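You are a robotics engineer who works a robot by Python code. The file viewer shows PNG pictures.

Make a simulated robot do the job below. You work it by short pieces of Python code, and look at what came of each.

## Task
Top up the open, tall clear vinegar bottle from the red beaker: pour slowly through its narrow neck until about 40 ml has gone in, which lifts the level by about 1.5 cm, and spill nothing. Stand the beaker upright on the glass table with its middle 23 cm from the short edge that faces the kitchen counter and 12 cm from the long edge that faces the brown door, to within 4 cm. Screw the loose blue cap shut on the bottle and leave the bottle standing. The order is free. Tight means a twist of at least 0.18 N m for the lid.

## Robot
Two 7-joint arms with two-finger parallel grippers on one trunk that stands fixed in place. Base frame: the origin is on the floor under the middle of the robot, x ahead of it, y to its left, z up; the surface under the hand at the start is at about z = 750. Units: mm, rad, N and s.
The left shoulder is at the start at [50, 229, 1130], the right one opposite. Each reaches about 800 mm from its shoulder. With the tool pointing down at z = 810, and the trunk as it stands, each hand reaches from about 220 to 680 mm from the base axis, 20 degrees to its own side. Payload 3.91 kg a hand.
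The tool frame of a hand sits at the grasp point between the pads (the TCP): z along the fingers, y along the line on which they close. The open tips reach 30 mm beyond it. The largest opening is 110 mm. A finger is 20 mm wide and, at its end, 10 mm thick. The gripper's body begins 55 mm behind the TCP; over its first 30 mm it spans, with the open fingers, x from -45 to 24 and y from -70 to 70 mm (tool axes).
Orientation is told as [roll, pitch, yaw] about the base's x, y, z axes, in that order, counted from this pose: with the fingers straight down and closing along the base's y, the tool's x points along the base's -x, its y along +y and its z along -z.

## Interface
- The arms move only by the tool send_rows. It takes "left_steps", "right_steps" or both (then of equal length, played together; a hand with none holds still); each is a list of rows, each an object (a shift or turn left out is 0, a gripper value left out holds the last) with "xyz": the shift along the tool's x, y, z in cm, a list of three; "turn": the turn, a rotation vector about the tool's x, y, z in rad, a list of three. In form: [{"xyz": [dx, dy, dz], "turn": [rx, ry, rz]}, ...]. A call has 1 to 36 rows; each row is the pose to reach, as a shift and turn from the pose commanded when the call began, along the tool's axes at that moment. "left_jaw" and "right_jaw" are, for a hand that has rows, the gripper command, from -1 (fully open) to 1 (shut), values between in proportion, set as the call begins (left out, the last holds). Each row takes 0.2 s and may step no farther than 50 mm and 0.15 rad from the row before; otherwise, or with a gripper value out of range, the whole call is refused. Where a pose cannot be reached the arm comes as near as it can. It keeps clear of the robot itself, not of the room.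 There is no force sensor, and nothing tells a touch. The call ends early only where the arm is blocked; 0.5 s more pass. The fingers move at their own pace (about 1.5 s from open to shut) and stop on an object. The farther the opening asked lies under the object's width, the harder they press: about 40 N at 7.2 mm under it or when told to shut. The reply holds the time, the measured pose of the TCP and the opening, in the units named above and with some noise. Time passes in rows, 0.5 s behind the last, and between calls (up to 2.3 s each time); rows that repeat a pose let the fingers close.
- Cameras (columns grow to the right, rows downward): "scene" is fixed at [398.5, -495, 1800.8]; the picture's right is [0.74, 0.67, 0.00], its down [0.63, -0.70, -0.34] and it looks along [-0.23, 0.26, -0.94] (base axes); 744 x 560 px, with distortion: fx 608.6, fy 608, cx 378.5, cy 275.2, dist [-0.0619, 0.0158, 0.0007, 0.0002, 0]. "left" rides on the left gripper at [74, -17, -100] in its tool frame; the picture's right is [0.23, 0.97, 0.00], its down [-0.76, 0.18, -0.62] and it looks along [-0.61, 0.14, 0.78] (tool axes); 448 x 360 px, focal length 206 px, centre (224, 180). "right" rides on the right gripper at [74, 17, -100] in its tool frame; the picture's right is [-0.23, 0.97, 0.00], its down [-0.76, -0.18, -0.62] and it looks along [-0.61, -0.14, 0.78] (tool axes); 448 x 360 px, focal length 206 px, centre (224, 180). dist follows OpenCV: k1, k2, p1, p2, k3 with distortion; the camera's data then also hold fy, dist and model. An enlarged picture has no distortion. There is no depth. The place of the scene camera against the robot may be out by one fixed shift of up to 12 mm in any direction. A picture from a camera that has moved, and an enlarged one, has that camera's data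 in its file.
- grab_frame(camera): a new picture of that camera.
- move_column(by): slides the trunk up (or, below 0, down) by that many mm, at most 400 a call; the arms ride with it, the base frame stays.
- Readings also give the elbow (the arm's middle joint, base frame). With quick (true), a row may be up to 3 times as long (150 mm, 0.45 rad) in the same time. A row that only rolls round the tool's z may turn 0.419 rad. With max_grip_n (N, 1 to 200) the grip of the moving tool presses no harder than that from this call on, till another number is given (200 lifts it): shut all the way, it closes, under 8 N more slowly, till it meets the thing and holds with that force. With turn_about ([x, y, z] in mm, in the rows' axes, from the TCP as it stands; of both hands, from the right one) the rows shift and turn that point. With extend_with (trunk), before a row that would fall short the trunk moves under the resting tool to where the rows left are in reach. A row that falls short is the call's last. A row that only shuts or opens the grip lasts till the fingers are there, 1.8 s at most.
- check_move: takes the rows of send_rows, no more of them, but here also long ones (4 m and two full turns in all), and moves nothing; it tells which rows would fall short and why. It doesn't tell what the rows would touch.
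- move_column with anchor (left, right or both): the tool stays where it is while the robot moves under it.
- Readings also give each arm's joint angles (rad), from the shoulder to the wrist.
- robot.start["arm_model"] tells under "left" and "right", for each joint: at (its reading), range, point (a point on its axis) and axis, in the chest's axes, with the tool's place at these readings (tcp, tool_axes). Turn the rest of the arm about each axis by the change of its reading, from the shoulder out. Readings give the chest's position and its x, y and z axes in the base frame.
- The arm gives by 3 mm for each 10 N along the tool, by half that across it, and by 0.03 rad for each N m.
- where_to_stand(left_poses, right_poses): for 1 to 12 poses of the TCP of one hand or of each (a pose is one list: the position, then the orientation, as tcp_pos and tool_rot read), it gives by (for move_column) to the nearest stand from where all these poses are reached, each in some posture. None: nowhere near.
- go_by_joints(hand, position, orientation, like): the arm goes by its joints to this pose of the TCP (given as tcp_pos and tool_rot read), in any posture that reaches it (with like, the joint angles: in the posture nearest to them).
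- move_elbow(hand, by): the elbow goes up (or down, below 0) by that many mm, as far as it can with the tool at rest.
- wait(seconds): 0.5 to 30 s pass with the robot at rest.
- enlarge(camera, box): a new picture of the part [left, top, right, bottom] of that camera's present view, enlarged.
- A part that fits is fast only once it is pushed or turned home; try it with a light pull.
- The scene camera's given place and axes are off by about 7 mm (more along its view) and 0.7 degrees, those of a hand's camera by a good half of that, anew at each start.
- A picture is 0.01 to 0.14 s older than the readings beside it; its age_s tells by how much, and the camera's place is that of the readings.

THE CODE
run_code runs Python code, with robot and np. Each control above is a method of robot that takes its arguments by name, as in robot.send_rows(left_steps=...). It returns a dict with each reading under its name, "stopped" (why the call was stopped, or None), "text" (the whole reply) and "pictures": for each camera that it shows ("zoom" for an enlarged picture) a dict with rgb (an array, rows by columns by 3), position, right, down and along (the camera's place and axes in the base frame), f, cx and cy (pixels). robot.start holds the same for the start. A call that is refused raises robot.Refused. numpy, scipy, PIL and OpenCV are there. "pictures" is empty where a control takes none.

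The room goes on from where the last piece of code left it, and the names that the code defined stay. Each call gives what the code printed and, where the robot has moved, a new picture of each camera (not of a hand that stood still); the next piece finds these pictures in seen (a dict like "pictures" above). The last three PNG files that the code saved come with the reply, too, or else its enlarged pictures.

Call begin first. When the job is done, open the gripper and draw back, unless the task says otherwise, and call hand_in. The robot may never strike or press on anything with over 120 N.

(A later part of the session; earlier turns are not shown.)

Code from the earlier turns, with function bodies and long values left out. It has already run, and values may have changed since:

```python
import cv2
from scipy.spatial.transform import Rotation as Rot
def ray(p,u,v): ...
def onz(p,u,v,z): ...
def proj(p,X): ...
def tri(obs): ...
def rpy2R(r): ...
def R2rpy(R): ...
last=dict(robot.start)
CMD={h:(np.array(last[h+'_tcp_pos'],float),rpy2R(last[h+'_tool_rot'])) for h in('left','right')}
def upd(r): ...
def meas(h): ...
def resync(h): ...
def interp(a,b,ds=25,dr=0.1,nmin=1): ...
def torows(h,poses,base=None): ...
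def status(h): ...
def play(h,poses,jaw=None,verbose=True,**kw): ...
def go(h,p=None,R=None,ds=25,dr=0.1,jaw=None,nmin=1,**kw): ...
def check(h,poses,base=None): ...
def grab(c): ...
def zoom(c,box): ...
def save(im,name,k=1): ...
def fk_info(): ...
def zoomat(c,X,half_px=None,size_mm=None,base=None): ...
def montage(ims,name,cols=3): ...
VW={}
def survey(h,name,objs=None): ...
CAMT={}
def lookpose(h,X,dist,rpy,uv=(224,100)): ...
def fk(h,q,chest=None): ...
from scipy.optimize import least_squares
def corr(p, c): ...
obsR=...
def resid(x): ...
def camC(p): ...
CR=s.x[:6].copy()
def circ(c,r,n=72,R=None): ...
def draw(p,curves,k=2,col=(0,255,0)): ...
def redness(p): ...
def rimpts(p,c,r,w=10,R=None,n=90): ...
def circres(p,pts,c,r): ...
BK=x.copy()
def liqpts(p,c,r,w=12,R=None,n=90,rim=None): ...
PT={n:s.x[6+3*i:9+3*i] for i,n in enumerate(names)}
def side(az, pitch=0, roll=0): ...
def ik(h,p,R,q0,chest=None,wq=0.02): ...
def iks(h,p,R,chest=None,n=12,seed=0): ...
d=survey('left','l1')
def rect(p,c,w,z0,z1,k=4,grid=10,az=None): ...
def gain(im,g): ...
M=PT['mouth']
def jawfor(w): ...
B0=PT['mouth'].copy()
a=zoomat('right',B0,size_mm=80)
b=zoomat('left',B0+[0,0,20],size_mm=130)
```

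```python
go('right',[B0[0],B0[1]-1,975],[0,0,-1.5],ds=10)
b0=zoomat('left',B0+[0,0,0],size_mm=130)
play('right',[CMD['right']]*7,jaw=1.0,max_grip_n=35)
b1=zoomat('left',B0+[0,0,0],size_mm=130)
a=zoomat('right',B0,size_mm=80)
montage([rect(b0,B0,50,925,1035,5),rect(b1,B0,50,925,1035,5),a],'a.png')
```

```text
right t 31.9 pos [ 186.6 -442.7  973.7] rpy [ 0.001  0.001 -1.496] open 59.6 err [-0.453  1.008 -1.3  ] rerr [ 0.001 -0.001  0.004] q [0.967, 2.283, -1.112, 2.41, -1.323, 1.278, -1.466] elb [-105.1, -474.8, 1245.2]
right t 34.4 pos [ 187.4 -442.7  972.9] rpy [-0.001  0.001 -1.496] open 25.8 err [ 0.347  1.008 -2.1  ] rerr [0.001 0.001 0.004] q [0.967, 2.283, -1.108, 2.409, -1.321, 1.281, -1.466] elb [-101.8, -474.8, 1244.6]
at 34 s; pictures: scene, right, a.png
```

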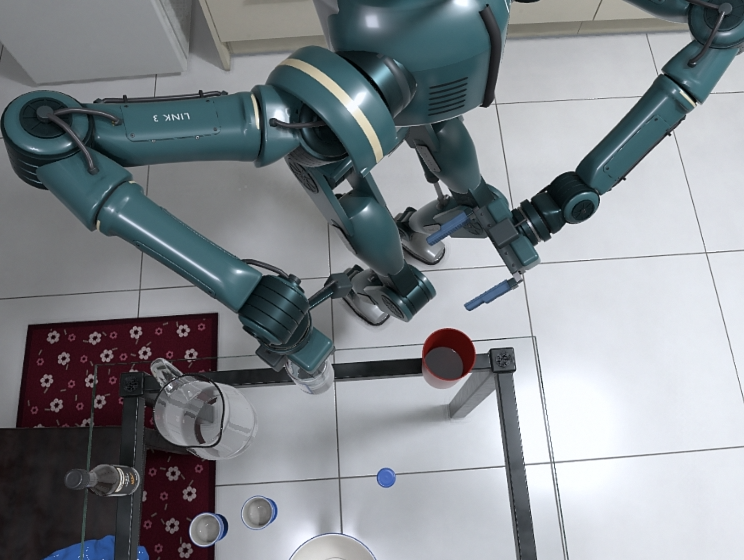

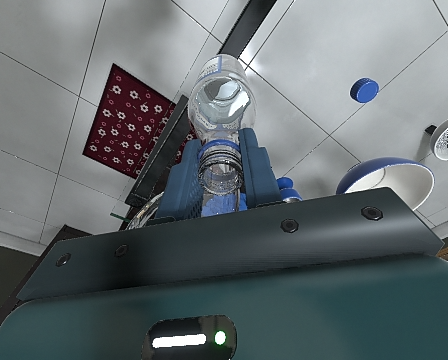

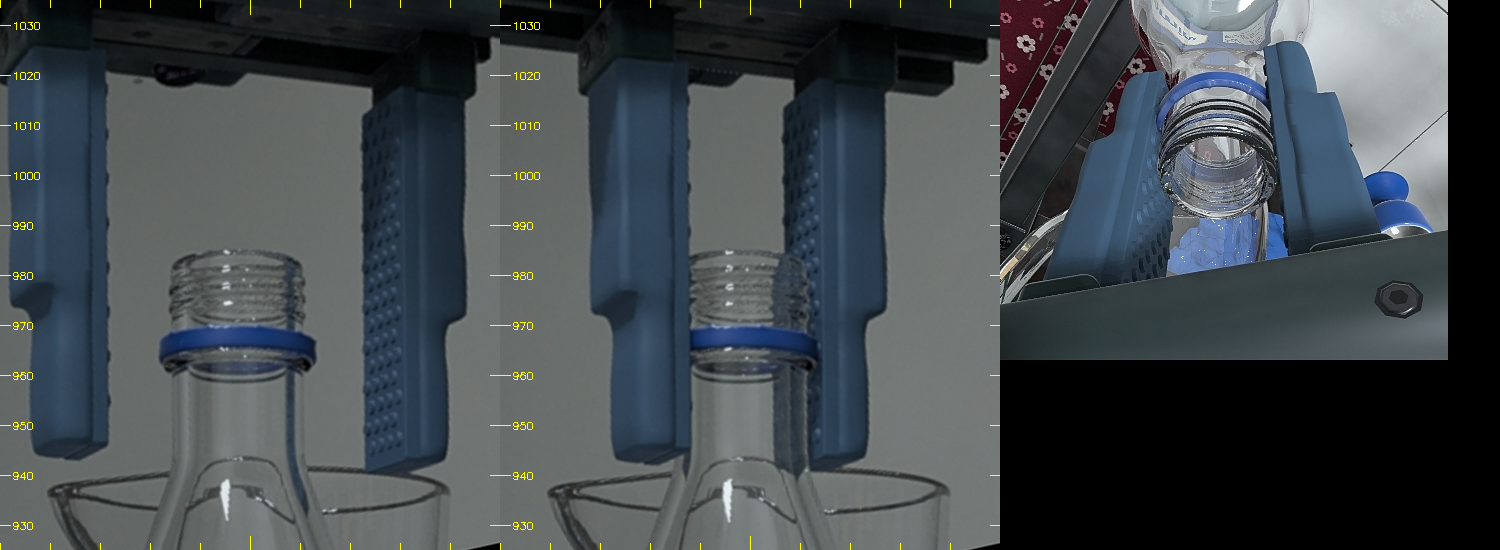

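```python
GB=(CMD['right'][0].copy(),CMD['right'][1].copy())
go('right',CMD['right'][0]+[0,0,30],ds=6)
b1=zoomat('left',B0+[0,0,30],size_mm=130);b2=zoomat('left',B0+[0,0,-90],size_mm=270)
montage([rect(b1,B0,50,955,1065,5),gain(rect(b2,B0,60,735,1025,2),.7)],'a.png')
P1=np.array([445.,-238])
psL=lookpose('left',[*P1,880],290,[0,-1.2,np.radians(-95)],(224,110));print(psL[0],psL[0]+psL[1]@CAMT['left'][0])
m1=(np.array([300,-60,930.]),rpy2R([0,-1.2,np.radians(-105)]))
path=interp(CMD['left'],m1,30,.12)+interp(m1,psL,30,.12);print(check('left',path))
```

```text
right t 35.7 pos [ 186.1 -441.7 1002.9] rpy [-0.001  0.001 -1.496] open 25.8 err [-0.953  2.008 -2.1  ] rerr [0.001 0.001 0.004] q [0.986, 2.311, -1.007, 2.393, -1.227, 1.367, -1.489] elb [-106.4, -468.5, 1249.1]
[453.748 -69.699 922.434] [447.715  51.815 890.004]
every row is in reach
at 36 s; pictures: scene, right, a.png
```

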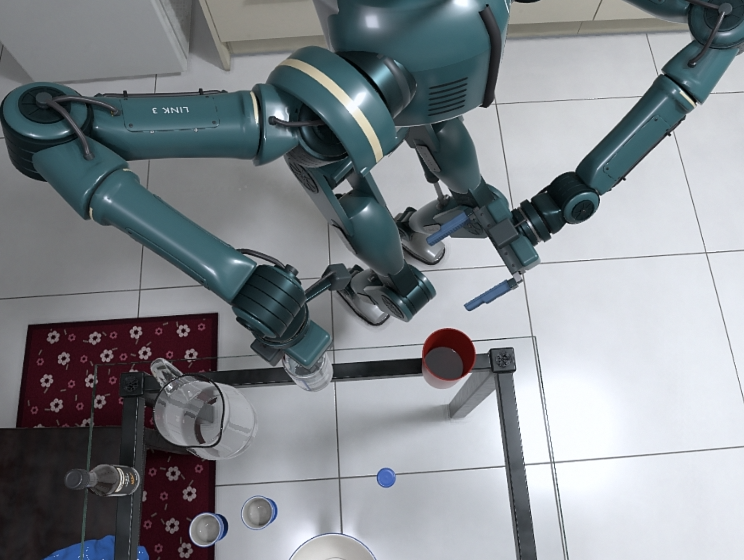

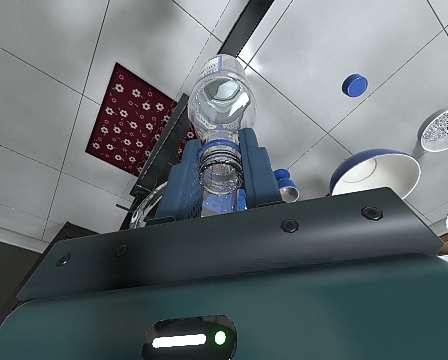

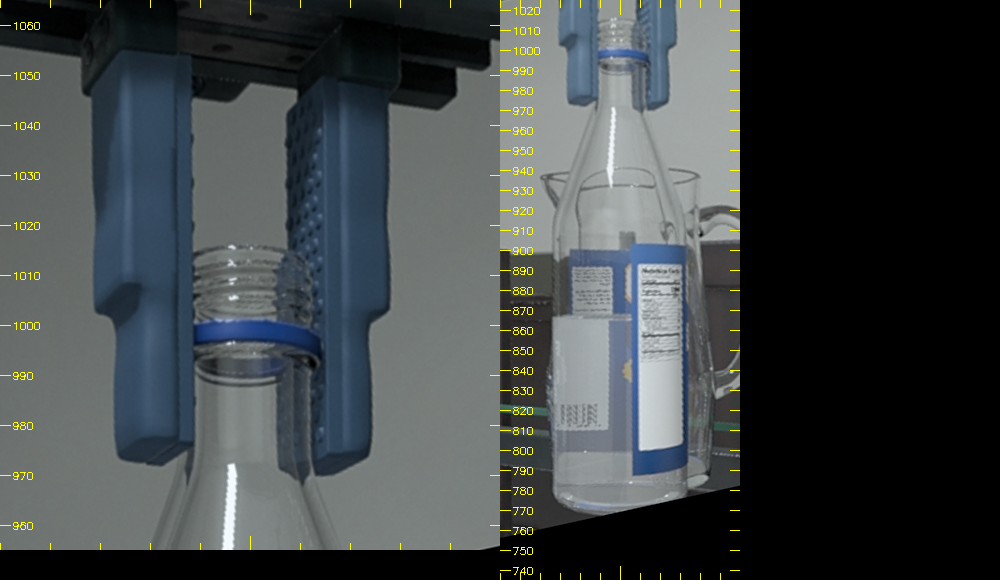

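```python
play('left',path)
def smooth(ways,ds=18,dr=0.08):
    # ease in/out along polyline of poses
    L=[max(np.linalg.norm(b[0]-a[0])/ds,Rot.from_matrix(a[1].T@b[1]).magnitude()/dr,1e-6) for a,b in zip(ways[:-1],ways[1:])]
    c=np.r_[0,np.cumsum(L)];n=int(np.ceil(c[-1]*1.3))+2
    t=np.arange(1,n+1)/n; 
    v=np.minimum(1,np.minimum(t-0.5/n,1-t+0.5/n)/min(0.5,max(0.2,2/n)));u=np.cumsum(v)/v.sum()*c[-1]
    out=[]
    for x in u:
        i=min(np.searchsorted(c,x,side='right')-1,len(L)-1);f=(x-c[i])/L[i];a,b=ways[i],ways[i+1]
        out.append((a[0]+(b[0]-a[0])*f,a[1]@Rot.from_rotvec(Rot.from_matrix(a[1].T@b[1]).as_rotvec()*f).as_matrix()))
    return out
def P(p,r): return (np.array(p,float),np.array(r) if np.ndim(r)==2 else rpy2R(r))
ways=[CMD['right'],P([320,-420,1015],[0,0,-1.2]),P([440,-385,1015],[0,0,-0.9]),P([468,-305,1015],[0,0,-0.7]),P([*P1,1005],[0,0,-0.55])]
path=smooth(ways,ds=18);print(len(path),check('right',path[:36]))
play('right',path)
upd(robot.wait(seconds=1))
b2=zoomat('left',[*P1,890],size_mm=290)
save(gain(rect(b2,P1,60,735,1025,3),.7),'a.png')
```

```text
left t 38.4 pos [454.4 -71.2 923.3] rpy [ 0.001 -1.198 -1.66 ] open 110.0 err [ 0.652 -1.501  0.866] rerr [ 0.002 -0.001 -0.001] q [1.819, 0.265, -2.4, 1.578, -2.356, -0.606, -2.353] elb [346.6, 296.4, 1189.3]
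33 every row is in reach
right t 45.3 pos [ 444.2 -236.7 1004.6] rpy [ 0.001  0.004 -0.552] open 25.8 err [-0.8  1.3 -0.4] rerr [ 0.003  0.003 -0.002] q [1.508, 0.902, -1.274, 1.848, -1.538, 1.819, -1.644] elb [256.9, -458.4, 1122.8]
at 46 s; pictures: scene, right, left, a.png
```

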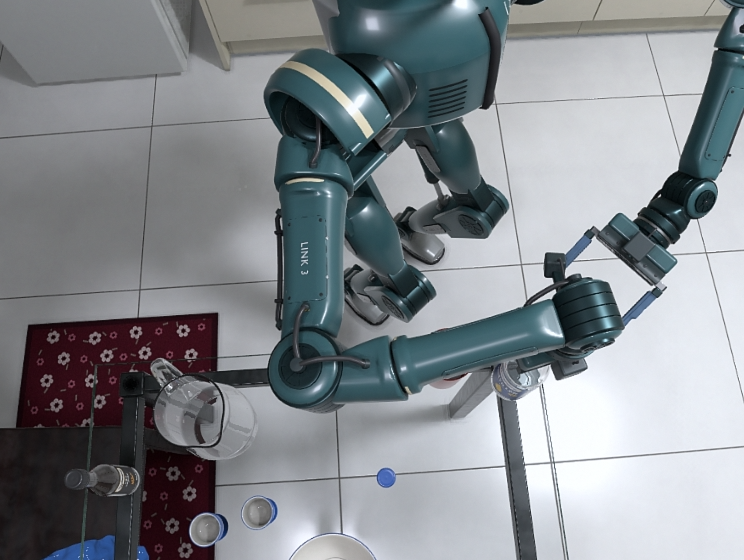

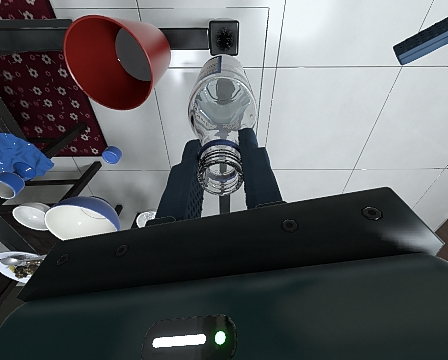

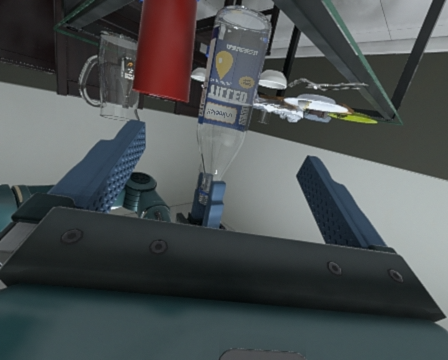

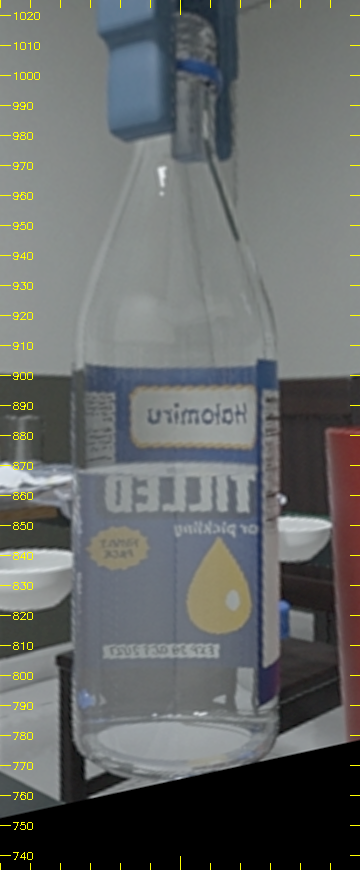

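```python
go('right',[*P1,981],ds=8)
go('right',[*P1,973],ds=2)
b1=zoomat('left',[*P1,975],size_mm=100)
play('right',[CMD['right']]*5,jaw=jawfor(60))
b2=zoomat('left',[*P1,975],size_mm=100)
go('right',[*P1,1040],ds=15)
upd(robot.wait(seconds=0.5))
b3=zoomat('left',[*P1,975],size_mm=100)
a=zoomat('right',[*P1,981],size_mm=70);VW['r8']={'mouth1':a}
montage([rect(x,P1,40,935,1015,5) for x in(b1,b2,b3)]+[draw(corr(a,CR),[circ([*P1,981.3],13)],1)],'a.png',4)
```

```text
right t 47.5 pos [ 442.9 -238.   980.6] rpy [ 0.001  0.004 -0.552] open 25.8 err [-2.1  0.  -0.4] rerr [ 0.003  0.003 -0.002] q [1.463, 0.915, -1.292, 1.864, -1.578, 1.773, -1.649] elb [253.6, -461.8, 1110.0]
right t 48.5 pos [ 445.7 -238.1  973.9] rpy [ 0.001  0.004 -0.552] open 25.8 err [ 0.7 -0.1  0.9] rerr [ 0.003  0.003 -0.002] q [1.45, 0.913, -1.299, 1.859, -1.588, 1.761, -1.653] elb [255.5, -464.2, 1107.8]
right t 50.1 pos [ 445.3 -236.9  972.1] rpy [ 0.001  0.004 -0.552] open 59.5 err [ 0.3  1.1 -0.9] rerr [ 0.003  0.003 -0.002] q [1.447, 0.913, -1.299, 1.861, -1.593, 1.756, -1.653] elb [254.1, -460.1, 1109.2]
right t 52.0 pos [ 444.1 -237.  1038.8] rpy [ 0.001  0.    -0.556] open 59.5 err [-0.9  1.  -1.2] rerr [ 0.001 -0.001 -0.006] q [1.567, 0.901, -1.299, 1.833, -1.501, 1.831, -1.646] elb [259.5, -459.0, 1150.7]
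at 52 s; pictures: scene, right, a.png
```

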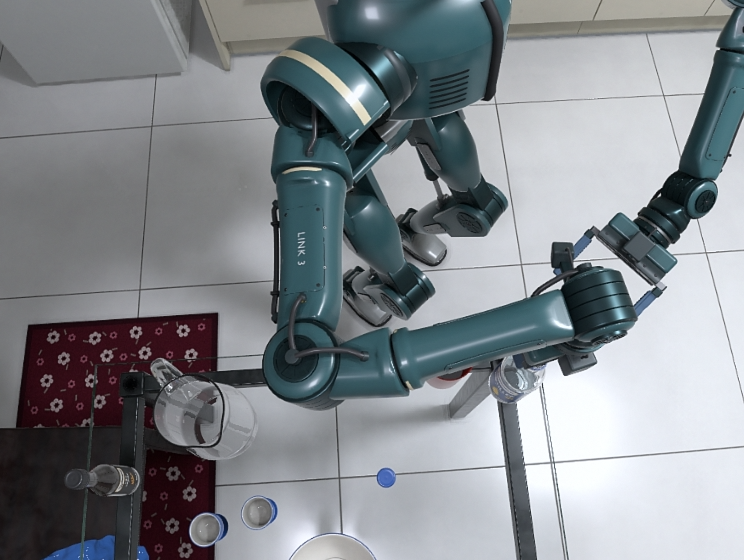

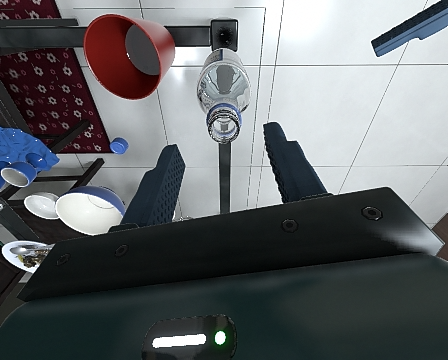

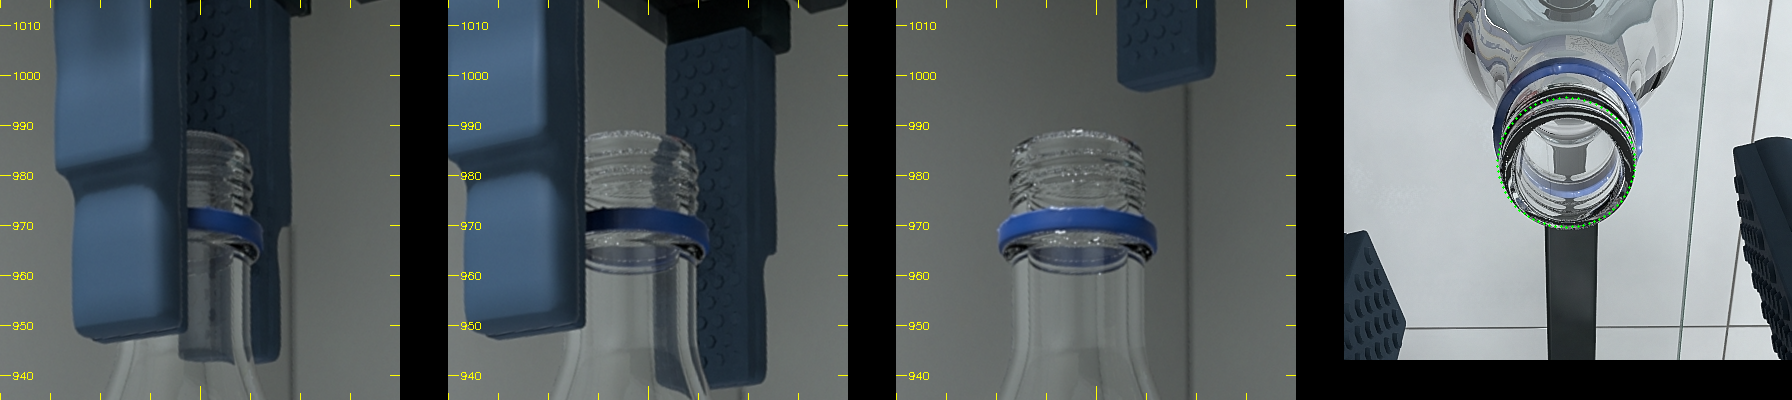

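```python
print(last['chest position'])
ims=[]
for n,yaw in(('r9',-1.6),('r10',-2.7)):
    go('right',[*P1,1050],[0,0,yaw],dr=0.14);upd(robot.wait(seconds=0.5))
    a=zoomat('right',[*P1,981],size_mm=70);VW[n]={'mouth1':a,'tcp':meas('right')}
    VW[n]['beak']=zoomat('right',BK[:3],size_mm=130)
    ims.append(draw(corr(a,CR),[circ([*P1,981.3],13)],1))
    if VW[n]['beak'] is not None: ims.append(draw(corr(VW[n]['beak'],CR),[circ(BK[:3],BK[3])],1))
montage(ims,'a.png',2)
go('right',[400,-330,1090],[0,0,-1.2],dr=0.14)
r=upd(robot.move_column(by=1250-last['chest position'][2],anchor='left'));print(r['text'])
```

```text
[0.7, -0.1, 1147.1]
right t 54.4 pos [ 443.8 -237.8 1050.2] rpy [-0.001  0.001 -1.602] open 59.5 err [-1.2  0.2  0.2] rerr [ 0.001  0.001 -0.002] q [1.587, 0.894, -1.29, 1.82, -1.485, 1.85, -0.595] elb [262.5, -458.5, 1152.6]
right t 56.9 pos [ 444.3 -237.9 1050.4] rpy [-0.002 -0.001 -2.701] open 59.5 err [-0.7  0.1  0.4] rerr [ 0.001  0.002 -0.001] q [1.588, 0.895, -1.306, 1.822, -1.487, 1.836, 0.501] elb [260.0, -457.2, 1160.0]
right t 60.0 pos [ 399.5 -328.6 1088.9] rpy [ 0.003  0.003 -1.198] open 59.5 err [-0.5  1.4 -1.1] rerr [ 0.004 -0.002  0.002] q [1.576, 1.169, -1.15, 1.913, -1.417, 1.965, -1.169] elb [188.0, -505.4, 1160.5]
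time: 62.0
left_tcp_pos: [454.1, -70.8, 923.1]
left_tool_rot: [0.005, -1.199, -1.664]
left_opening: 110.0
left_joint angles: [1.504, 0.195, -2.409, 1.321, -2.384, -0.661, -2.496]
left_elbow: [353.4, 273.7, 1212.2]
right_tcp_pos: [399.2, -328.1, 1187.7]
right_tool_rot: [0.003, 0.002, -1.202]
right_opening: 59.5
right_joint angles: [1.681, 1.178, -1.272, 1.908, -1.389, 1.93, -1.173]
right_elbow: [185.6, -509.3, 1269.7]
trunk travel left (down, up): [-470.0, 33.0]
chest position: [0.4, -0.6, 1247.1]
chest axes: [[1.0, 0.0, 0.0], [0.0, 1.0, 0.0001], [0.0, -0.0001, 1.0]]
at 62 s; pictures: scene, right, a.png
```

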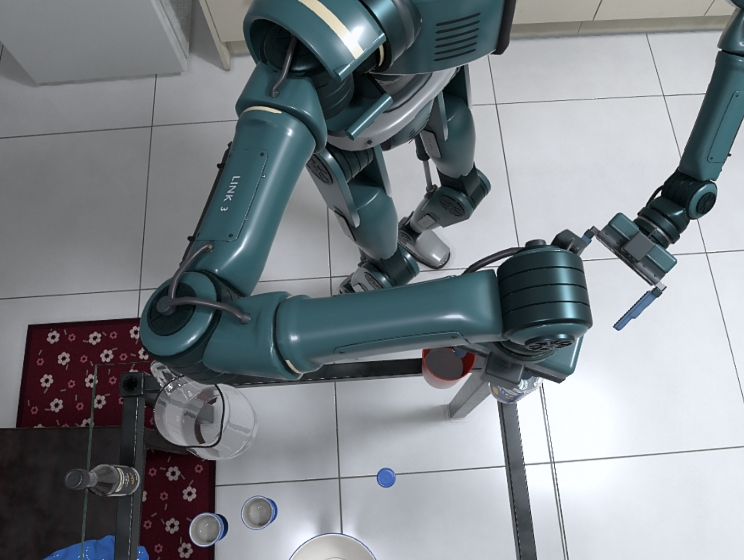

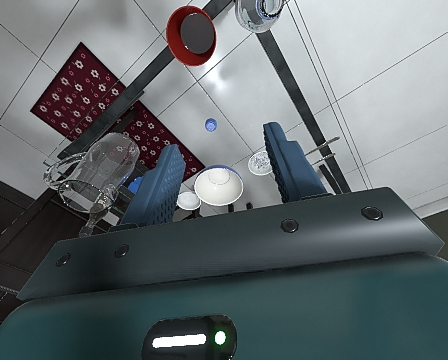

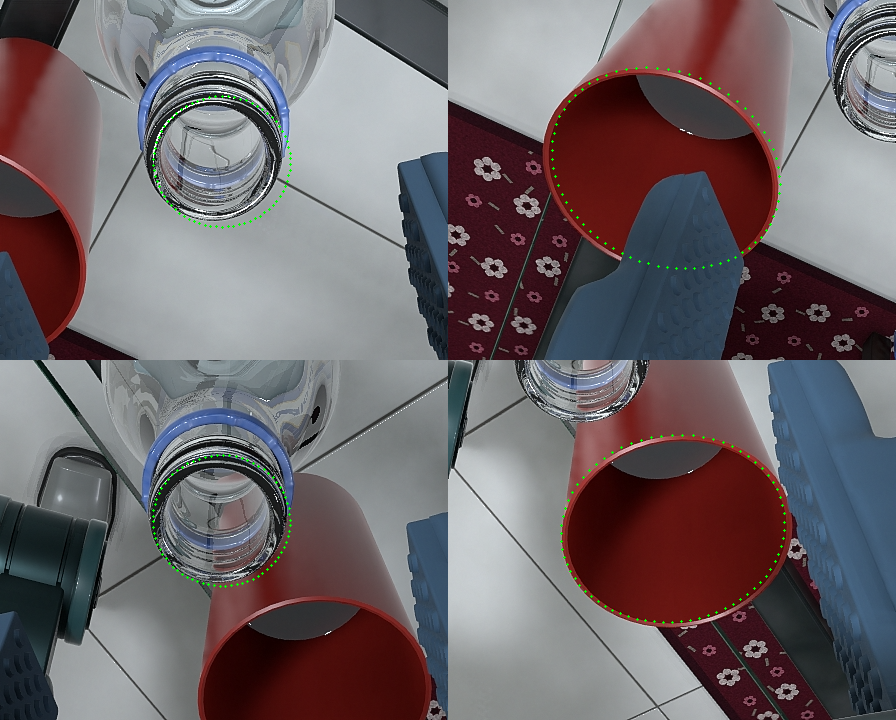

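```python
CMD['right']=(np.array([399.7,-329,1189.]),rpy2R([0,0,-1.2]))
ch=last['chest position']
seq=[P([370,-400,1080],side(0)),P([250,-300,960],side(0)),P([240,-290,815],side(0)),P([344.5,-290,815],side(0)),P([360,-330,900],side(0)),P([420,-370,1000],side(0)),P([445,-350,1010],side(0,0,-45)),P([445,-300,1030],side(0,0,-75)),P([445,-300,1035],side(0,0,-90)),P([445,-360,1000],side(0,0,0)),P([510,-382,815],side(-10))]
for q0 in([-0.1,1.0,-1.43,1.76,1.53,1.5,2.39],[-0.22,0.88,-0.92,1.70,-1.66,-1.08,-0.75]):
    q=np.array(q0);print()
    for p,R in seq[3::-1]+seq[1:]:
        q,e=ik('right',p,R,q,ch);f=fk('right',q,ch);print(p,q,round(e,2),f[2][3])
```

```text
[ 344.5 -290.   815. ] [ 0.076  0.921 -1.348  1.625  1.635  1.291  2.423] 0.0 [  70.302 -464.507 1044.855]
[ 240. -290.  815.] [-0.106  0.959 -1.429  1.683  1.517  1.51   2.424] 0.0 [  32.675 -471.978 1053.66 ]
[ 250. -300.  960.] [-0.111  1.339 -1.414  2.263  1.583  1.517  2.219] 0.0 [  43.499 -526.702 1156.751]
[ 370. -400. 1080.] [ 0.145  1.851 -1.137  2.352  1.97   1.145  2.562] 0.0 [  48.873 -532.507 1315.842]
[ 250. -300.  960.] [-0.143  1.337 -1.379  2.263  1.579  1.509  2.219] 0.0 [  41.26  -526.612 1156.654]
[ 240. -290.  815.] [-0.115  0.958 -1.417  1.683  1.512  1.504  2.424] 0.0 [  31.131 -471.847 1053.643]
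[ 344.5 -290.   815. ] [ 0.066  0.919 -1.334  1.625  1.629  1.284  2.423] 0.0 [  68.549 -464.254 1044.397]
[ 360. -330.  900.] [ 0.092  1.197 -1.284  1.929  1.74   1.236  2.377] 0.0 [  68.102 -511.18  1117.178]
[ 420. -370. 1000.] [ 0.235  1.449 -1.153  2.108  1.97   1.04   2.367] 0.0 [  71.321 -535.064 1194.81 ]
[ 445. -350. 1010.] [ 0.34   1.383 -1.164  2.111  2.068  0.994  1.464] 0.0 [  83.233 -530.657 1178.057]
[ 445. -300. 1030.] [ 0.427  1.298 -1.207  2.223  2.196  1.063  0.719] 0.0 [  98.945 -523.051 1157.6  ]
[ 445. -300. 1035.] [ 0.454  1.309 -1.226  2.236  2.211  1.067  0.452] 0.0 [  99.698 -524.126 1161.632]
[ 445. -360. 1000.] [-0.432  1.008 -0.164  2.068  1.96   0.568  2.038] 0.0 [  -2.014 -490.022 1086.127]
[ 510. -382.  815.] [ 0.01   0.537 -0.421  1.209  1.202  0.609  2.602] 0.0 [  71.516 -381.071  976.748]

[ 344.5 -290.   815. ] [-0.204  0.839 -0.939  1.625 -1.695 -1.089 -0.712] 0.0 [  17.636 -449.38  1030.067]
[ 240. -290.  815.] [-0.386  0.9   -1.04   1.683 -1.787 -1.329 -0.693] 0.0 [ -17.798 -461.715 1052.287]
[ 250. -300.  960.] [-0.476  1.305 -1.011  2.263 -1.602 -1.418 -0.922] 0.0 [  14.959 -524.183 1155.202]
[ 370. -400. 1080.] [-0.167  1.911 -0.89   2.353 -1.146 -1.25  -0.531] 0.0 [  77.578 -526.996 1332.523]
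[ 250. -300.  960.] [-0.369  1.32  -1.131  2.263 -1.588 -1.451 -0.923] 0.0 [  24.293 -525.341 1155.798]
[ 240. -290.  815.] [-0.284  0.931 -1.185  1.683 -1.723 -1.399 -0.707] 0.0 [   1.587 -467.16  1053.03 ]
[ 344.5 -290.   815. ] [-0.1    0.881 -1.096  1.625 -1.617 -1.171 -0.72 ] 0.0 [  38.478 -457.326 1036.199]
[ 360. -330.  900.] [-0.116  1.162 -1.029  1.929 -1.455 -1.148 -0.779] 0.0 [  44.644 -507.255 1107.978]
[ 420. -370. 1000.] [ 0.004  1.431 -0.902  2.109 -1.183 -1.007 -0.791] 0.0 [  63.084 -534.361 1188.448]
[ 445. -350. 1010.] [ 0.132  1.359 -0.932  2.111 -1.083 -0.951 -1.706] 0.0 [  72.925 -529.251 1168.472]
[ 445. -300. 1030.] [ 0.259  1.275 -1.018  2.223 -0.952 -1.02  -2.46 ] 0.0 [  87.911 -521.1   1146.596]
[ 445. -300. 1035.] [ 0.402  1.304 -1.168  2.236 -0.932 -1.055 -2.7  ] 0.0 [  96.578 -523.71  1158.514]
[ 445. -360. 1000.] [ 0.013  1.339 -0.814  2.069 -1.134 -0.915 -0.882] 0.0 [  65.29  -527.919 1161.871]
[ 510. -382.  815.] [ 0.215  0.742 -0.937  1.209 -1.506 -0.877 -0.601] 0.0 [ 113.142 -427.115 1015.731]
at 62 s; pictures: none, as the robot has not moved
```

```python
go('right',[410,-450,1190],[0,0,-1.2],jaw=-1)
tp=P([410,-450,1140],side(0))
q,e=ik('right',*tp,np.array([0.145,1.851,-1.137,2.352,1.97,1.145,2.562]));print(q,e)
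r=upd(robot.go_by_joints(hand='right',position=[float(x) for x in tp[0]],orientation=[float(x) for x in R2rpy(tp[1])],like=[float(x) for x in q]));print(r['text'])
CMD['right']=tp;status('right')
```

```text
right t 63.6 pos [ 408.9 -450.3 1187.2] rpy [ 0.004  0.003 -1.202] open 109.3 err [-1.1 -0.3 -2.8] rerr [ 0.004 -0.003 -0.002] q [1.648, 1.326, -1.246, 1.656, -1.51, 1.965, -1.595] elb [145.1, -523.5, 1262.4]
[ 0.235  2.021 -1.015  2.254  2.034  0.928  2.783] 7.11561920420204e-06
solution.py:74: UserWarning: Gimbal lock detected. Setting third angle to zero since it is not possible to uniquely determine all angles.
time: 69.0
left_tcp_pos: [453.4, -70.4, 924.4]
left_tool_rot: [0.005, -1.199, -1.664]
left_opening: 110.0
left_joint angles: [1.492, 0.197, -2.4, 1.314, -2.4, -0.66, -2.489]
left_elbow: [355.6, 277.9, 1213.0]
right_tcp_pos: [410.3, -449.8, 1139.7]
right_tool_rot: [0.291, 1.569, -2.849]
right_opening: 109.3
right_joint angles: [0.286, 1.997, -1.054, 2.248, 2.023, 0.904, 2.766]
right_elbow: [25.6, -519.3, 1361.9]
trunk travel left (down, up): [-470.0, 33.0]
chest position: [0.3, 0.1, 1250.2]
chest axes: [[1.0, 0.0, 0.0], [0.0, 1.0, 0.0], [0.0, 0.0, 1.0]]
right t 69.0 pos [ 410.3 -449.8 1139.7] rpy [ 0.291  1.569 -2.849] open 109.3 err [ 0.3  0.2 -0.3] rerr [-0.001  0.002  0.002] q [0.286, 1.997, -1.054, 2.248, 2.023, 0.904, 2.766] elb [25.6, -519.3, 1361.9]
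at 69 s; pictures: scene, right
```

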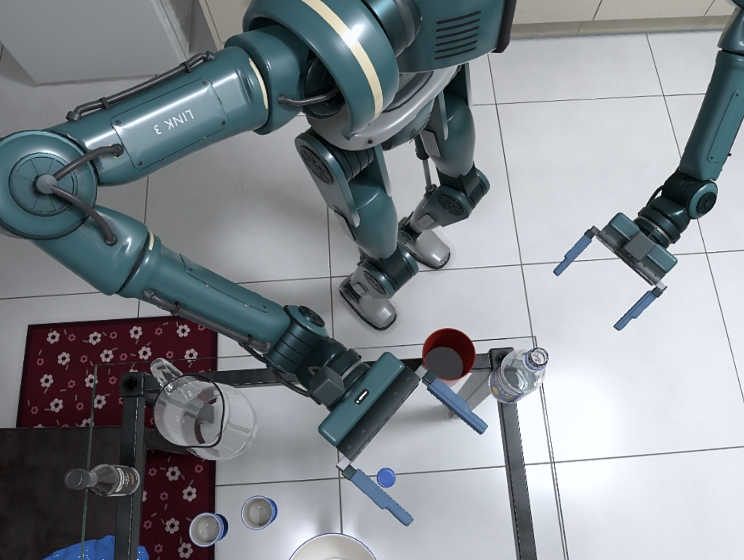

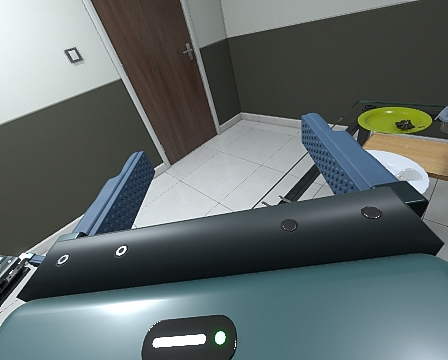

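```python
import warnings;warnings.filterwarnings('ignore')
ways=[CMD['right'],P([340,-380,1030],side(0)),P([255,-300,950],side(0)),P([245,-290,880],side(0)),P([245,-290,828],side(0))]
path=smooth(ways,ds=25);print(len(path),check('right',path))
play('right',path[:14])
```

```text
24 every row is in reach
right t 72.2 pos [ 279.1 -323.4  973.4] rpy [ 1.786  1.569 -1.353] open 109.3 err [ 0.044 -0.76   0.76 ] rerr [-0.002 -0.     0.003] q [-0.005, 1.424, -1.419, 2.264, 1.663, 1.457, 2.295] elb [52.2, -532.2, 1184.2]
at 72 s; pictures: scene, right
```

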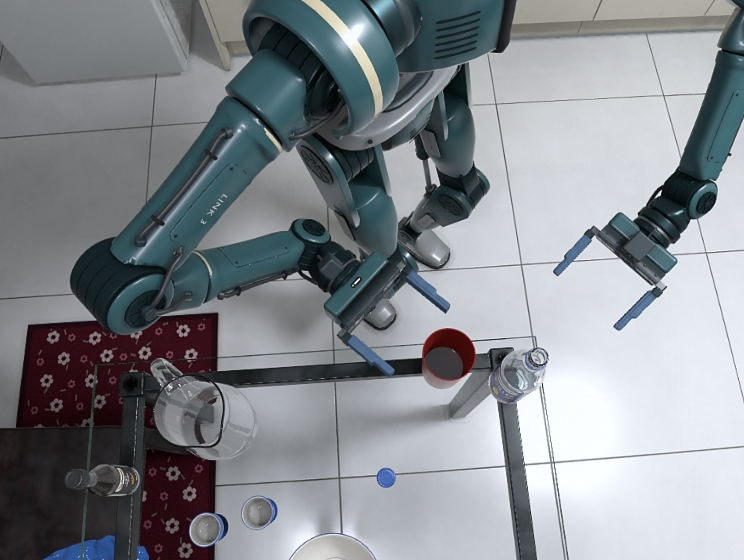

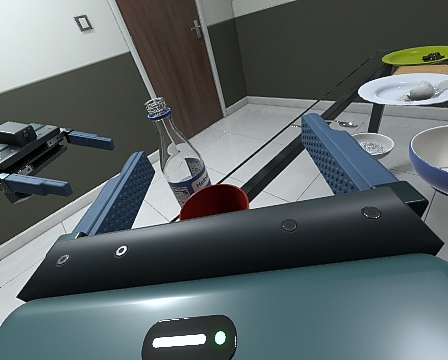

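```python
upd(robot.wait(seconds=0.5))
M1=np.array([*P1,981.3])
VW['r11']={'mouth1':zoomat('right',M1,size_mm=60),'tcp':meas('right')}
play('right',path[14:]);upd(robot.wait(seconds=0.5))
VW['r12']={'beak':zoomat('right',[*BK[:2],820],size_mm=170),'rim':zoomat('right',BK[:3],size_mm=90),'tcp':meas('right')}
montage([rect(corr(VW['r11']['mouth1'],CR),M1,25,950,1000,10),rect(corr(VW['r12']['beak'],CR),BK,55,735,890,4),draw(corr(VW['r12']['rim'],CR),[circ(BK[:3],BK[3])],1)],'a.png')
```

```text
right t 75.0 pos [ 244.9 -290.2  827.5] rpy [ 1.445  1.568 -1.693] open 109.3 err [-0.1 -0.2 -0.5] rerr [-0.003  0.     0.004] q [-0.08, 0.984, -1.45, 1.724, 1.534, 1.51, 2.403] elb [37.7, -476.7, 1064.9]
at 76 s; pictures: scene, right, a.png
```

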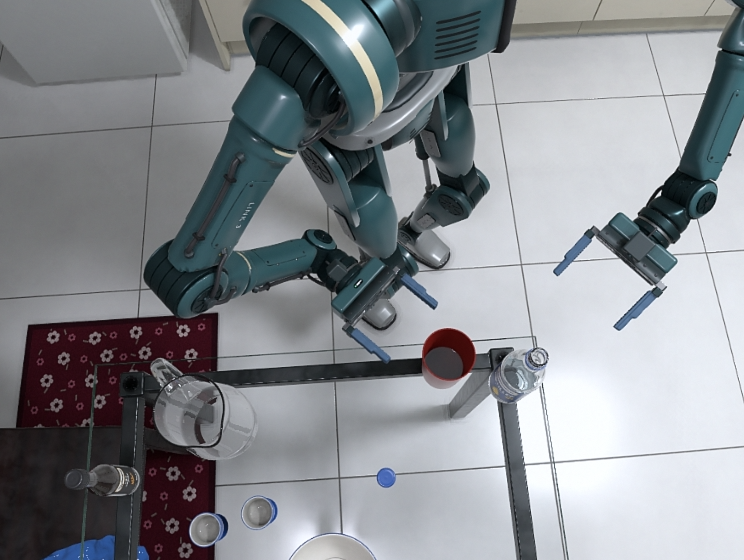

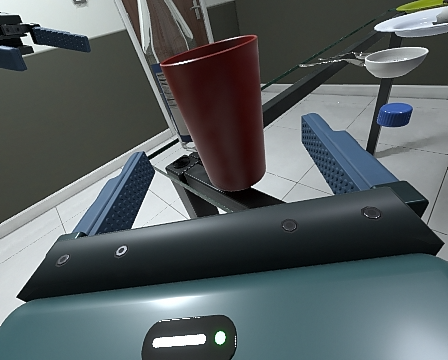

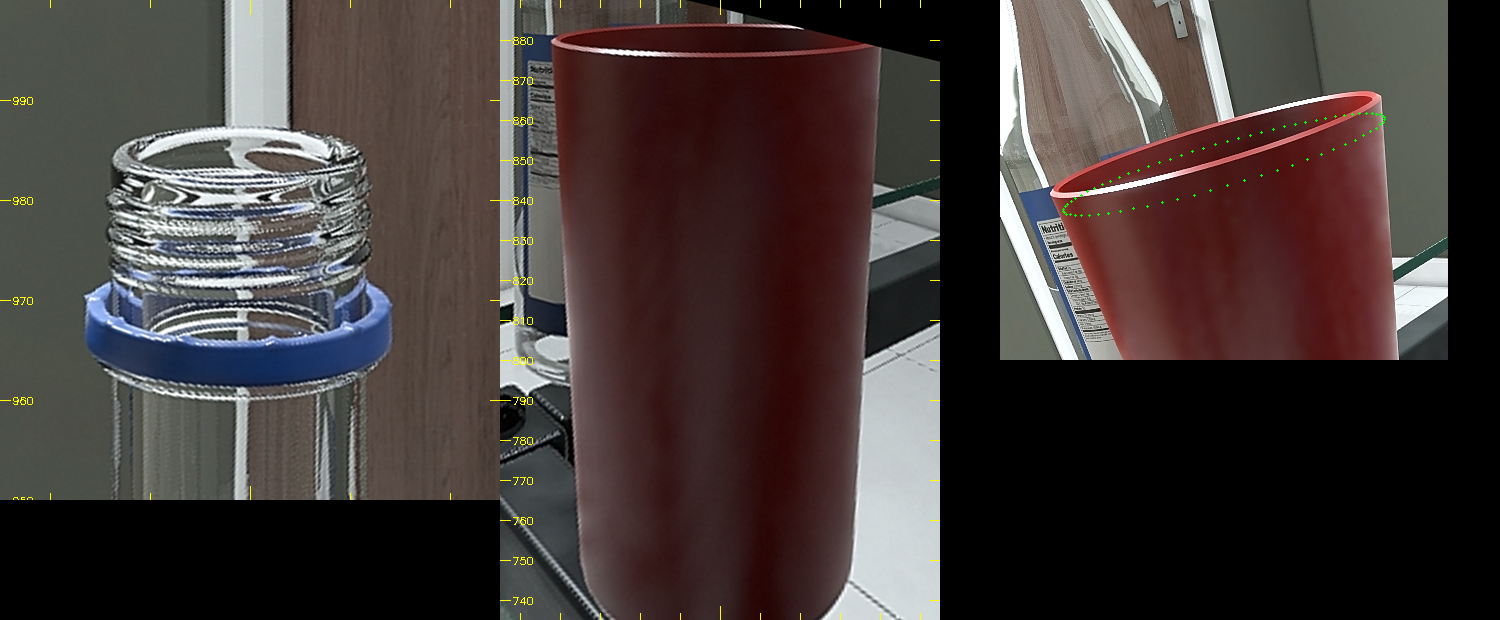

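```python
def rect2uv(p,c,s_,z_):
    c=np.array(c[:2],float); d=c-p['position'][:2]; d/=np.linalg.norm(d); rt=np.array([d[1],-d[0]])
    return proj(p,[*(c+s_*rt),z_])
OB=[] # (view, cam, name, pic, u, v)
for (m,p,u,v),vn in zip(obsR,['r1','r4','r5','r6','r1','r2','r3','r5','r6','r1','r2','r3','r0','r1','r6','r0']): OB.append((vn,'right',m,p,u,v))
OB+=[('r7','right','mouth',VW['r7']['mouth'],218.7,169.7),('r8','right','mouth1',VW['r8']['mouth1'],224,169),('r9','right','mouth1',VW['r9']['mouth1'],214,159),('r10','right','mouth1',VW['r10']['mouth1'],219.5,164.5),
('r11','right','mouth1',VW['r11']['mouth1'],*rect2uv(corr(VW['r11']['mouth1'],CR),M1,-1.0,984.7)),
('l1','left','mouth',VW['l1']['mouth'],*rect2uv(VW['l1']['mouth'],B0,-2.7,982)),('l2','left','mouth1',b3,*rect2uv(b3,P1,-3.7,985)),
('l0','left','cap',Zb,52,41),('l0','left','puck',Zb,319,128),('l0','left','corner',Zb,368,158)]
RIM=[]
for n,k,c in[('r1','beak',BK),('r2','beak',BK),('r3','beak',BK),('r6','beak',BK),('r9','beak',BK),('r10','beak',BK),('r12','rim',BK+[0,1,3.7,0])]:
    q=rimpts(corr(VW[n][k],CR),c[:3],c[3],w=10 if n!='r12' else 5);RIM.append((n,'right',VW[n][k],q));print(n,len(q))
q=rimpts(Zb,BK[:3]+[0,0,3],BK[3],w=10);print(len(q));RIM.append(('l0','left',Zb,q))
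uvl=np.array([rect2uv(VW['l1']['beak2'],BK,a_,b_) for a_,b_ in[(-44.7,878.6),(38,878.6),(-3,877.4),(-3,880)]]);RIM.append(('l1','left',VW['l1']['beak2'],uvl))
views=sorted({o[0] for o in OB}|{o[0] for o in RIM});nm=['mouth','mouth1','cap','puck','corner']
def unpack(x):
    return {'right':x[:6],'left':x[6:12]},{n:x[12+3*i:15+3*i] for i,n in enumerate(nm)},x[27:31],{v:x[31+6*i:37+6*i] for i,v in enumerate(views)}
def d2curve(p,C,pts):
    uv=proj(p,C);a=uv;b=np.roll(uv,-1,0);ab=b-a
    t=np.clip(((pts[:,None]-a)*ab).sum(-1)/(ab*ab).sum(-1),0,1);D=pts[:,None]-(a+t[...,None]*ab);dd=np.linalg.norm(D,axis=-1);i=dd.argmin(1);k=np.arange(len(pts))
    return dd[k,i]*np.sign(ab[i,0]*D[k,i,1]-ab[i,1]*D[k,i,0])
def res(x):
    C,Pp,bk,W=unpack(x);r=[]
    for vn,h,m,p,u,v in OB: r+=list((proj(corr(p,C[h]+W[vn]),Pp[m])-[u,v])/(3 if m in('puck','corner') else 1.5))
    for vn,h,p,q in RIM:
        if len(q)>3: r+=list(d2curve(corr(p,C[h]+W[vn]),circ(bk[:3],bk[3],120),q)/1.0*np.sqrt(5/max(5,len(q))))
    r+=[(Pp['mouth'][2]-Pp['mouth1'][2])/0.1]
    for h in C: r+=list(C[h]/[2.5,2.5,2.5,5,5,5])
    for v in W: r+=list(W[v]/[.6,.6,.6,1.5,1.5,1.5])
    return np.array(r)
x0=np.r_[CR,np.zeros(6),B0,M1,PT['cap'],PT['puck'],PT['corner'],BK,np.zeros(6*len(views))]
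f=least_squares(res,x0,loss='soft_l1');C,Pp,bk,W=unpack(f.x);sd=np.sqrt(np.diag(np.linalg.inv(f.jac.T@f.jac)))
print(C,Pp,bk,sep='\n');print(sd[:31]);print(f.cost,len(f.fun))
for v in W:print(v,W[v])
```

```text
r1 33
r2 90
r3 90
r6 40
r9 70
r10 82
r12 47
16
{'right': array([ 1.037,  3.009,  1.092, -0.94 , -0.119,  6.954]), 'left': array([-0.305, -0.396,  4.217, -2.448, -8.183, -5.222])}
{'mouth': array([ 187.461, -442.445,  984.3  ]), 'mouth1': array([ 445.509, -236.429,  984.312]), 'cap': array([ 389.275, -488.433,  768.839]), 'puck': array([ 413.951, -202.122,  741.23 ]), 'corner': array([ 430.848, -135.041,  751.697])}
[ 344.357 -290.03   880.902   39.731]
[0.574 0.612 1.199 1.941 1.623 2.213 1.577 1.195 1.38  3.106 4.326 3.394 0.451 0.486 0.611 0.498 0.504 0.608 0.686 0.721 1.742 0.959 1.146 3.306 2.515 2.142
 4.676 0.45  0.451 0.713 0.12 ]
52.95101001579545 633
l0 [-0.072  0.16  -0.069 -0.309 -0.429 -0.637]
l1 [ 0.394  0.29   0.216 -0.807  0.577  0.205]
l2 [-0.31  -0.642 -0.011  0.971 -0.543  0.058]
r0 [-0.027 -0.063 -0.021  0.25  -0.064 -0.125]
r1 [ 0.29  -0.16  -0.394  0.584  1.596  0.575]
r10 [-1.632  0.01  -0.163 -1.019 -0.614 -0.011]
r11 [ 0.282 -0.166  0.024  0.252  0.447  0.253]
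r12 [0.6   0.187 0.185 0.023 0.449 0.192]
r2 [-0.126 -0.221 -0.138  1.129 -0.306 -0.26 ]
r3 [-0.205  0.281 -0.129 -0.354 -0.377 -0.603]
r4 [-0.511  0.116  0.041 -0.202 -0.685 -0.151]
r5 [ 0.024 -0.222  0.155 -0.46  -0.676  0.409]
r6 [-0.294  0.338  0.263 -0.552 -0.586 -0.422]
r7 [ 0.087  0.171  0.034 -0.17   0.085  0.017]
r8 [ 0.166 -0.299 -0.066  0.301  0.166  0.04 ]
r9 [0.551 0.161 0.242 0.172 1.068 0.464]
at 76 s; pictures: none, as the robot has not moved
```

```python
CR=C['right'];CL=C['left'];BK=bk.copy();M1=Pp['mouth1'];B0=Pp['mouth'];CAP=Pp['cap']
bv=[corr(VW[n]['beak'],CR+W[n]) for n in['r1','r2','r3','r6','r9','r10']]
x=np.r_[782,34]
for it in range(3):
    PP=[liqpts(p,np.r_[BK[:2],x[0]],x[1],w=12 if it==0 else 7,rim=BK) for p in bv]
    f=least_squares(lambda x:np.concatenate([circres(p,q,np.r_[BK[:2],x[0]],x[1]) for p,q in zip(bv,PP) if len(q)]),x,loss='soft_l1',f_scale=0.5);x=f.x;print(x,np.std(f.fun),[len(q) for q in PP])
LQ=x.copy()
play('right',smooth([CMD['right'],P([BK[0],BK[1],830],side(0))],ds=15))
a0=zoomat('right',BK[:3],size_mm=100)
play('right',[CMD['right']]*8,jaw=1.0,max_grip_n=22)
a1=zoomat('right',BK[:3],size_mm=100)
montage([draw(corr(a,CR),[circ(BK[:3],BK[3])],1) for a in(a0,a1)],'a.png')
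```

```text
[782.83   33.778] 0.5513023086016148 [27, 90, 40, 7, 26, 22]
[782.777  33.699] 0.5120749881403839 [25, 87, 40, 12, 26, 23]
[782.814  33.682] 0.5125663442712934 [25, 87, 40, 12, 26, 23]
right t 78.0 pos [ 344.4 -290.4  830.6] rpy [ 1.369  1.569 -1.768] open 109.3 err [ 0.043 -0.37   0.6  ] rerr [-0.002  0.     0.005] q [0.096, 0.956, -1.372, 1.681, 1.658, 1.3, 2.4] elb [74.8, -470.3, 1059.9]
right t 81.4 pos [ 344.8 -290.1  830.9] rpy [ 1.579  1.569 -1.562] open 76.7 err [ 0.443 -0.07   0.9  ] rerr [-0.002 -0.     0.001] q [0.096, 0.956, -1.37, 1.681, 1.658, 1.299, 2.398] elb [74.8, -470.3, 1059.9]
at 81 s; pictures: scene, right, a.png
```

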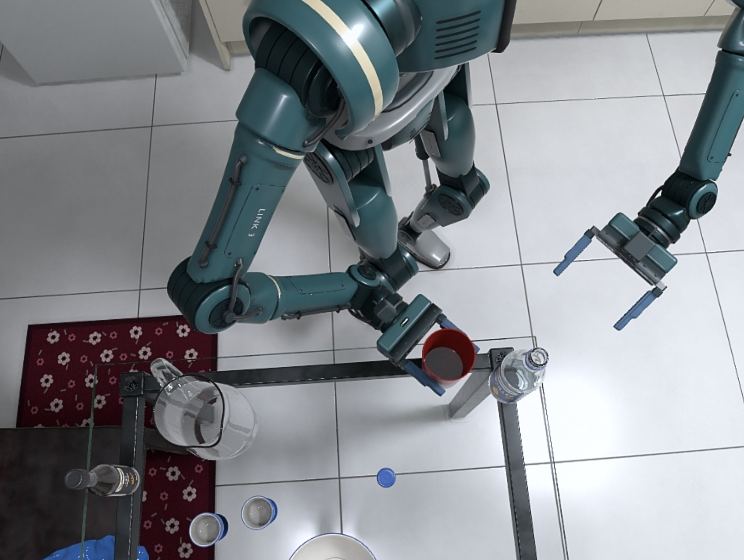

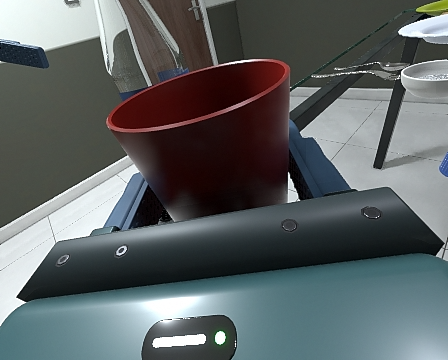

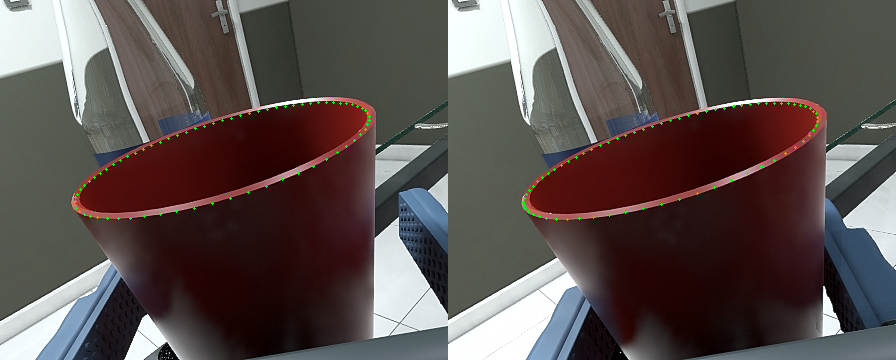

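```python
GK=CMD['right']
def retained(th,zb=754.5,head=0):
    th=np.radians(th);h=np.linspace(zb,BK[2],800);r=LQ[1]+(h-LQ[0])*(38.7-LQ[1])/(BK[2]-LQ[0])
    # height of point (s toward lip,h): h*cos - s*sin
    lim=(BK[2]*np.cos(th)-38.7*np.sin(th))+head
    s0=np.clip((h*np.cos(th)-lim)/np.sin(th)/r,-1,1)
    return np.trapezoid(r*r*(np.arccos(s0)-s0*np.sqrt(1-s0*s0)),h)/1000
for zb in(753,756):
    h=np.linspace(zb,LQ[0],100);V0=np.trapezoid(np.pi*(LQ[1]+(h-LQ[0])*0.051)**2,h)/1000
    print(zb,V0,[(t,round(retained(t,zb),1)) for t in range(64,86,2)],retained(72,zb,1)-retained(72,zb))
go('right',CMD['right'][0]+[0,0,25],ds=6)
a2=zoomat('right',BK[:3]+[0,0,25],size_mm=100)
ways=[CMD['right'],P([345,-330,900],side(0)),P([400,-360,950],side(0)),P([445.5,-350,965],side(0))]
play('right',smooth(ways,ds=15))
upd(robot.wait(seconds=1))
def inhand(guess=None):
    p,R=meas('right');c=p+R@[51,0,0];b=grab('right');a=zoom('right',[95,25,305,160]);ac=corr(a,CR)
    def cur(x): return circ(p+R@x[:3],BK[3],120,R@Rot.from_rotvec([0,x[3],x[4]]).as_matrix()@np.array([[0,0,1.],[1,0,0],[0,1,0]]))
    x=np.array([51,0,0,0,0.]) if guess is None else guess
    for it in range(2):
        q=rimpts(ac,p+R@x[:3],BK[3],w=8,R=R@Rot.from_rotvec([0,x[3],x[4]]).as_matrix()@np.array([[0,0,1.],[1,0,0],[0,1,0]]))
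        f=least_squares(lambda x:d2curve(ac,cur(x),q),x,loss='soft_l1',x_scale=[1,1,1,.02,.02]);x=f.x
    print('inhand',x[:3],np.degrees(x[3:]),len(q),np.std(f.fun));return x,draw(ac,[cur(x)[::2]],2)
IH,im=inhand();save(im,'a.png')
```

```text
753 101.5342266834351 [(64, np.float64(186.1)), (66, np.float64(164.4)), (68, np.float64(143.1)), (70, np.float64(122.4)), (72, np.float64(102.5)), (74, np.float64(83.5)), (76, np.float64(65.7)), (78, np.float64(49.1)), (80, np.float64(34.1)), (82, np.float64(20.9)), (84, np.float64(10.0))] 7.455762149685128
756 91.7391959896264 [(64, np.float64(177.2)), (66, np.float64(156.3)), (68, np.float64(135.9)), (70, np.float64(116.1)), (72, np.float64(97.1)), (74, np.float64(79.1)), (76, np.float64(62.2)), (78, np.float64(46.5)), (80, np.float64(32.3)), (82, np.float64(19.8)), (84, np.float64(9.4))] 7.253249104399117
right t 82.7 pos [ 345.  -290.7  856.1] rpy [ 0.981  1.566 -2.159] open 76.6 err [ 0.643 -0.67   1.1  ] rerr [-0.004  0.003  0.002] q [0.089, 1.014, -1.353, 1.785, 1.682, 1.292, 2.347] elb [70.4, -485.6, 1072.1]
right t 86.8 pos [ 445.5 -349.2  964.6] rpy [ 1.583  1.57  -1.557] open 76.6 err [ 0.   0.8 -0.4] rerr [-0.001 -0.     0.002] q [0.316, 1.276, -1.211, 1.965, 1.955, 1.009, 2.32] elb [91.1, -522.8, 1149.1]
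inhand [50.781 -0.331 -0.771] [-0.858 -0.558] 49 0.9868538462058641
at 88 s; pictures: scene, right, a.png
```

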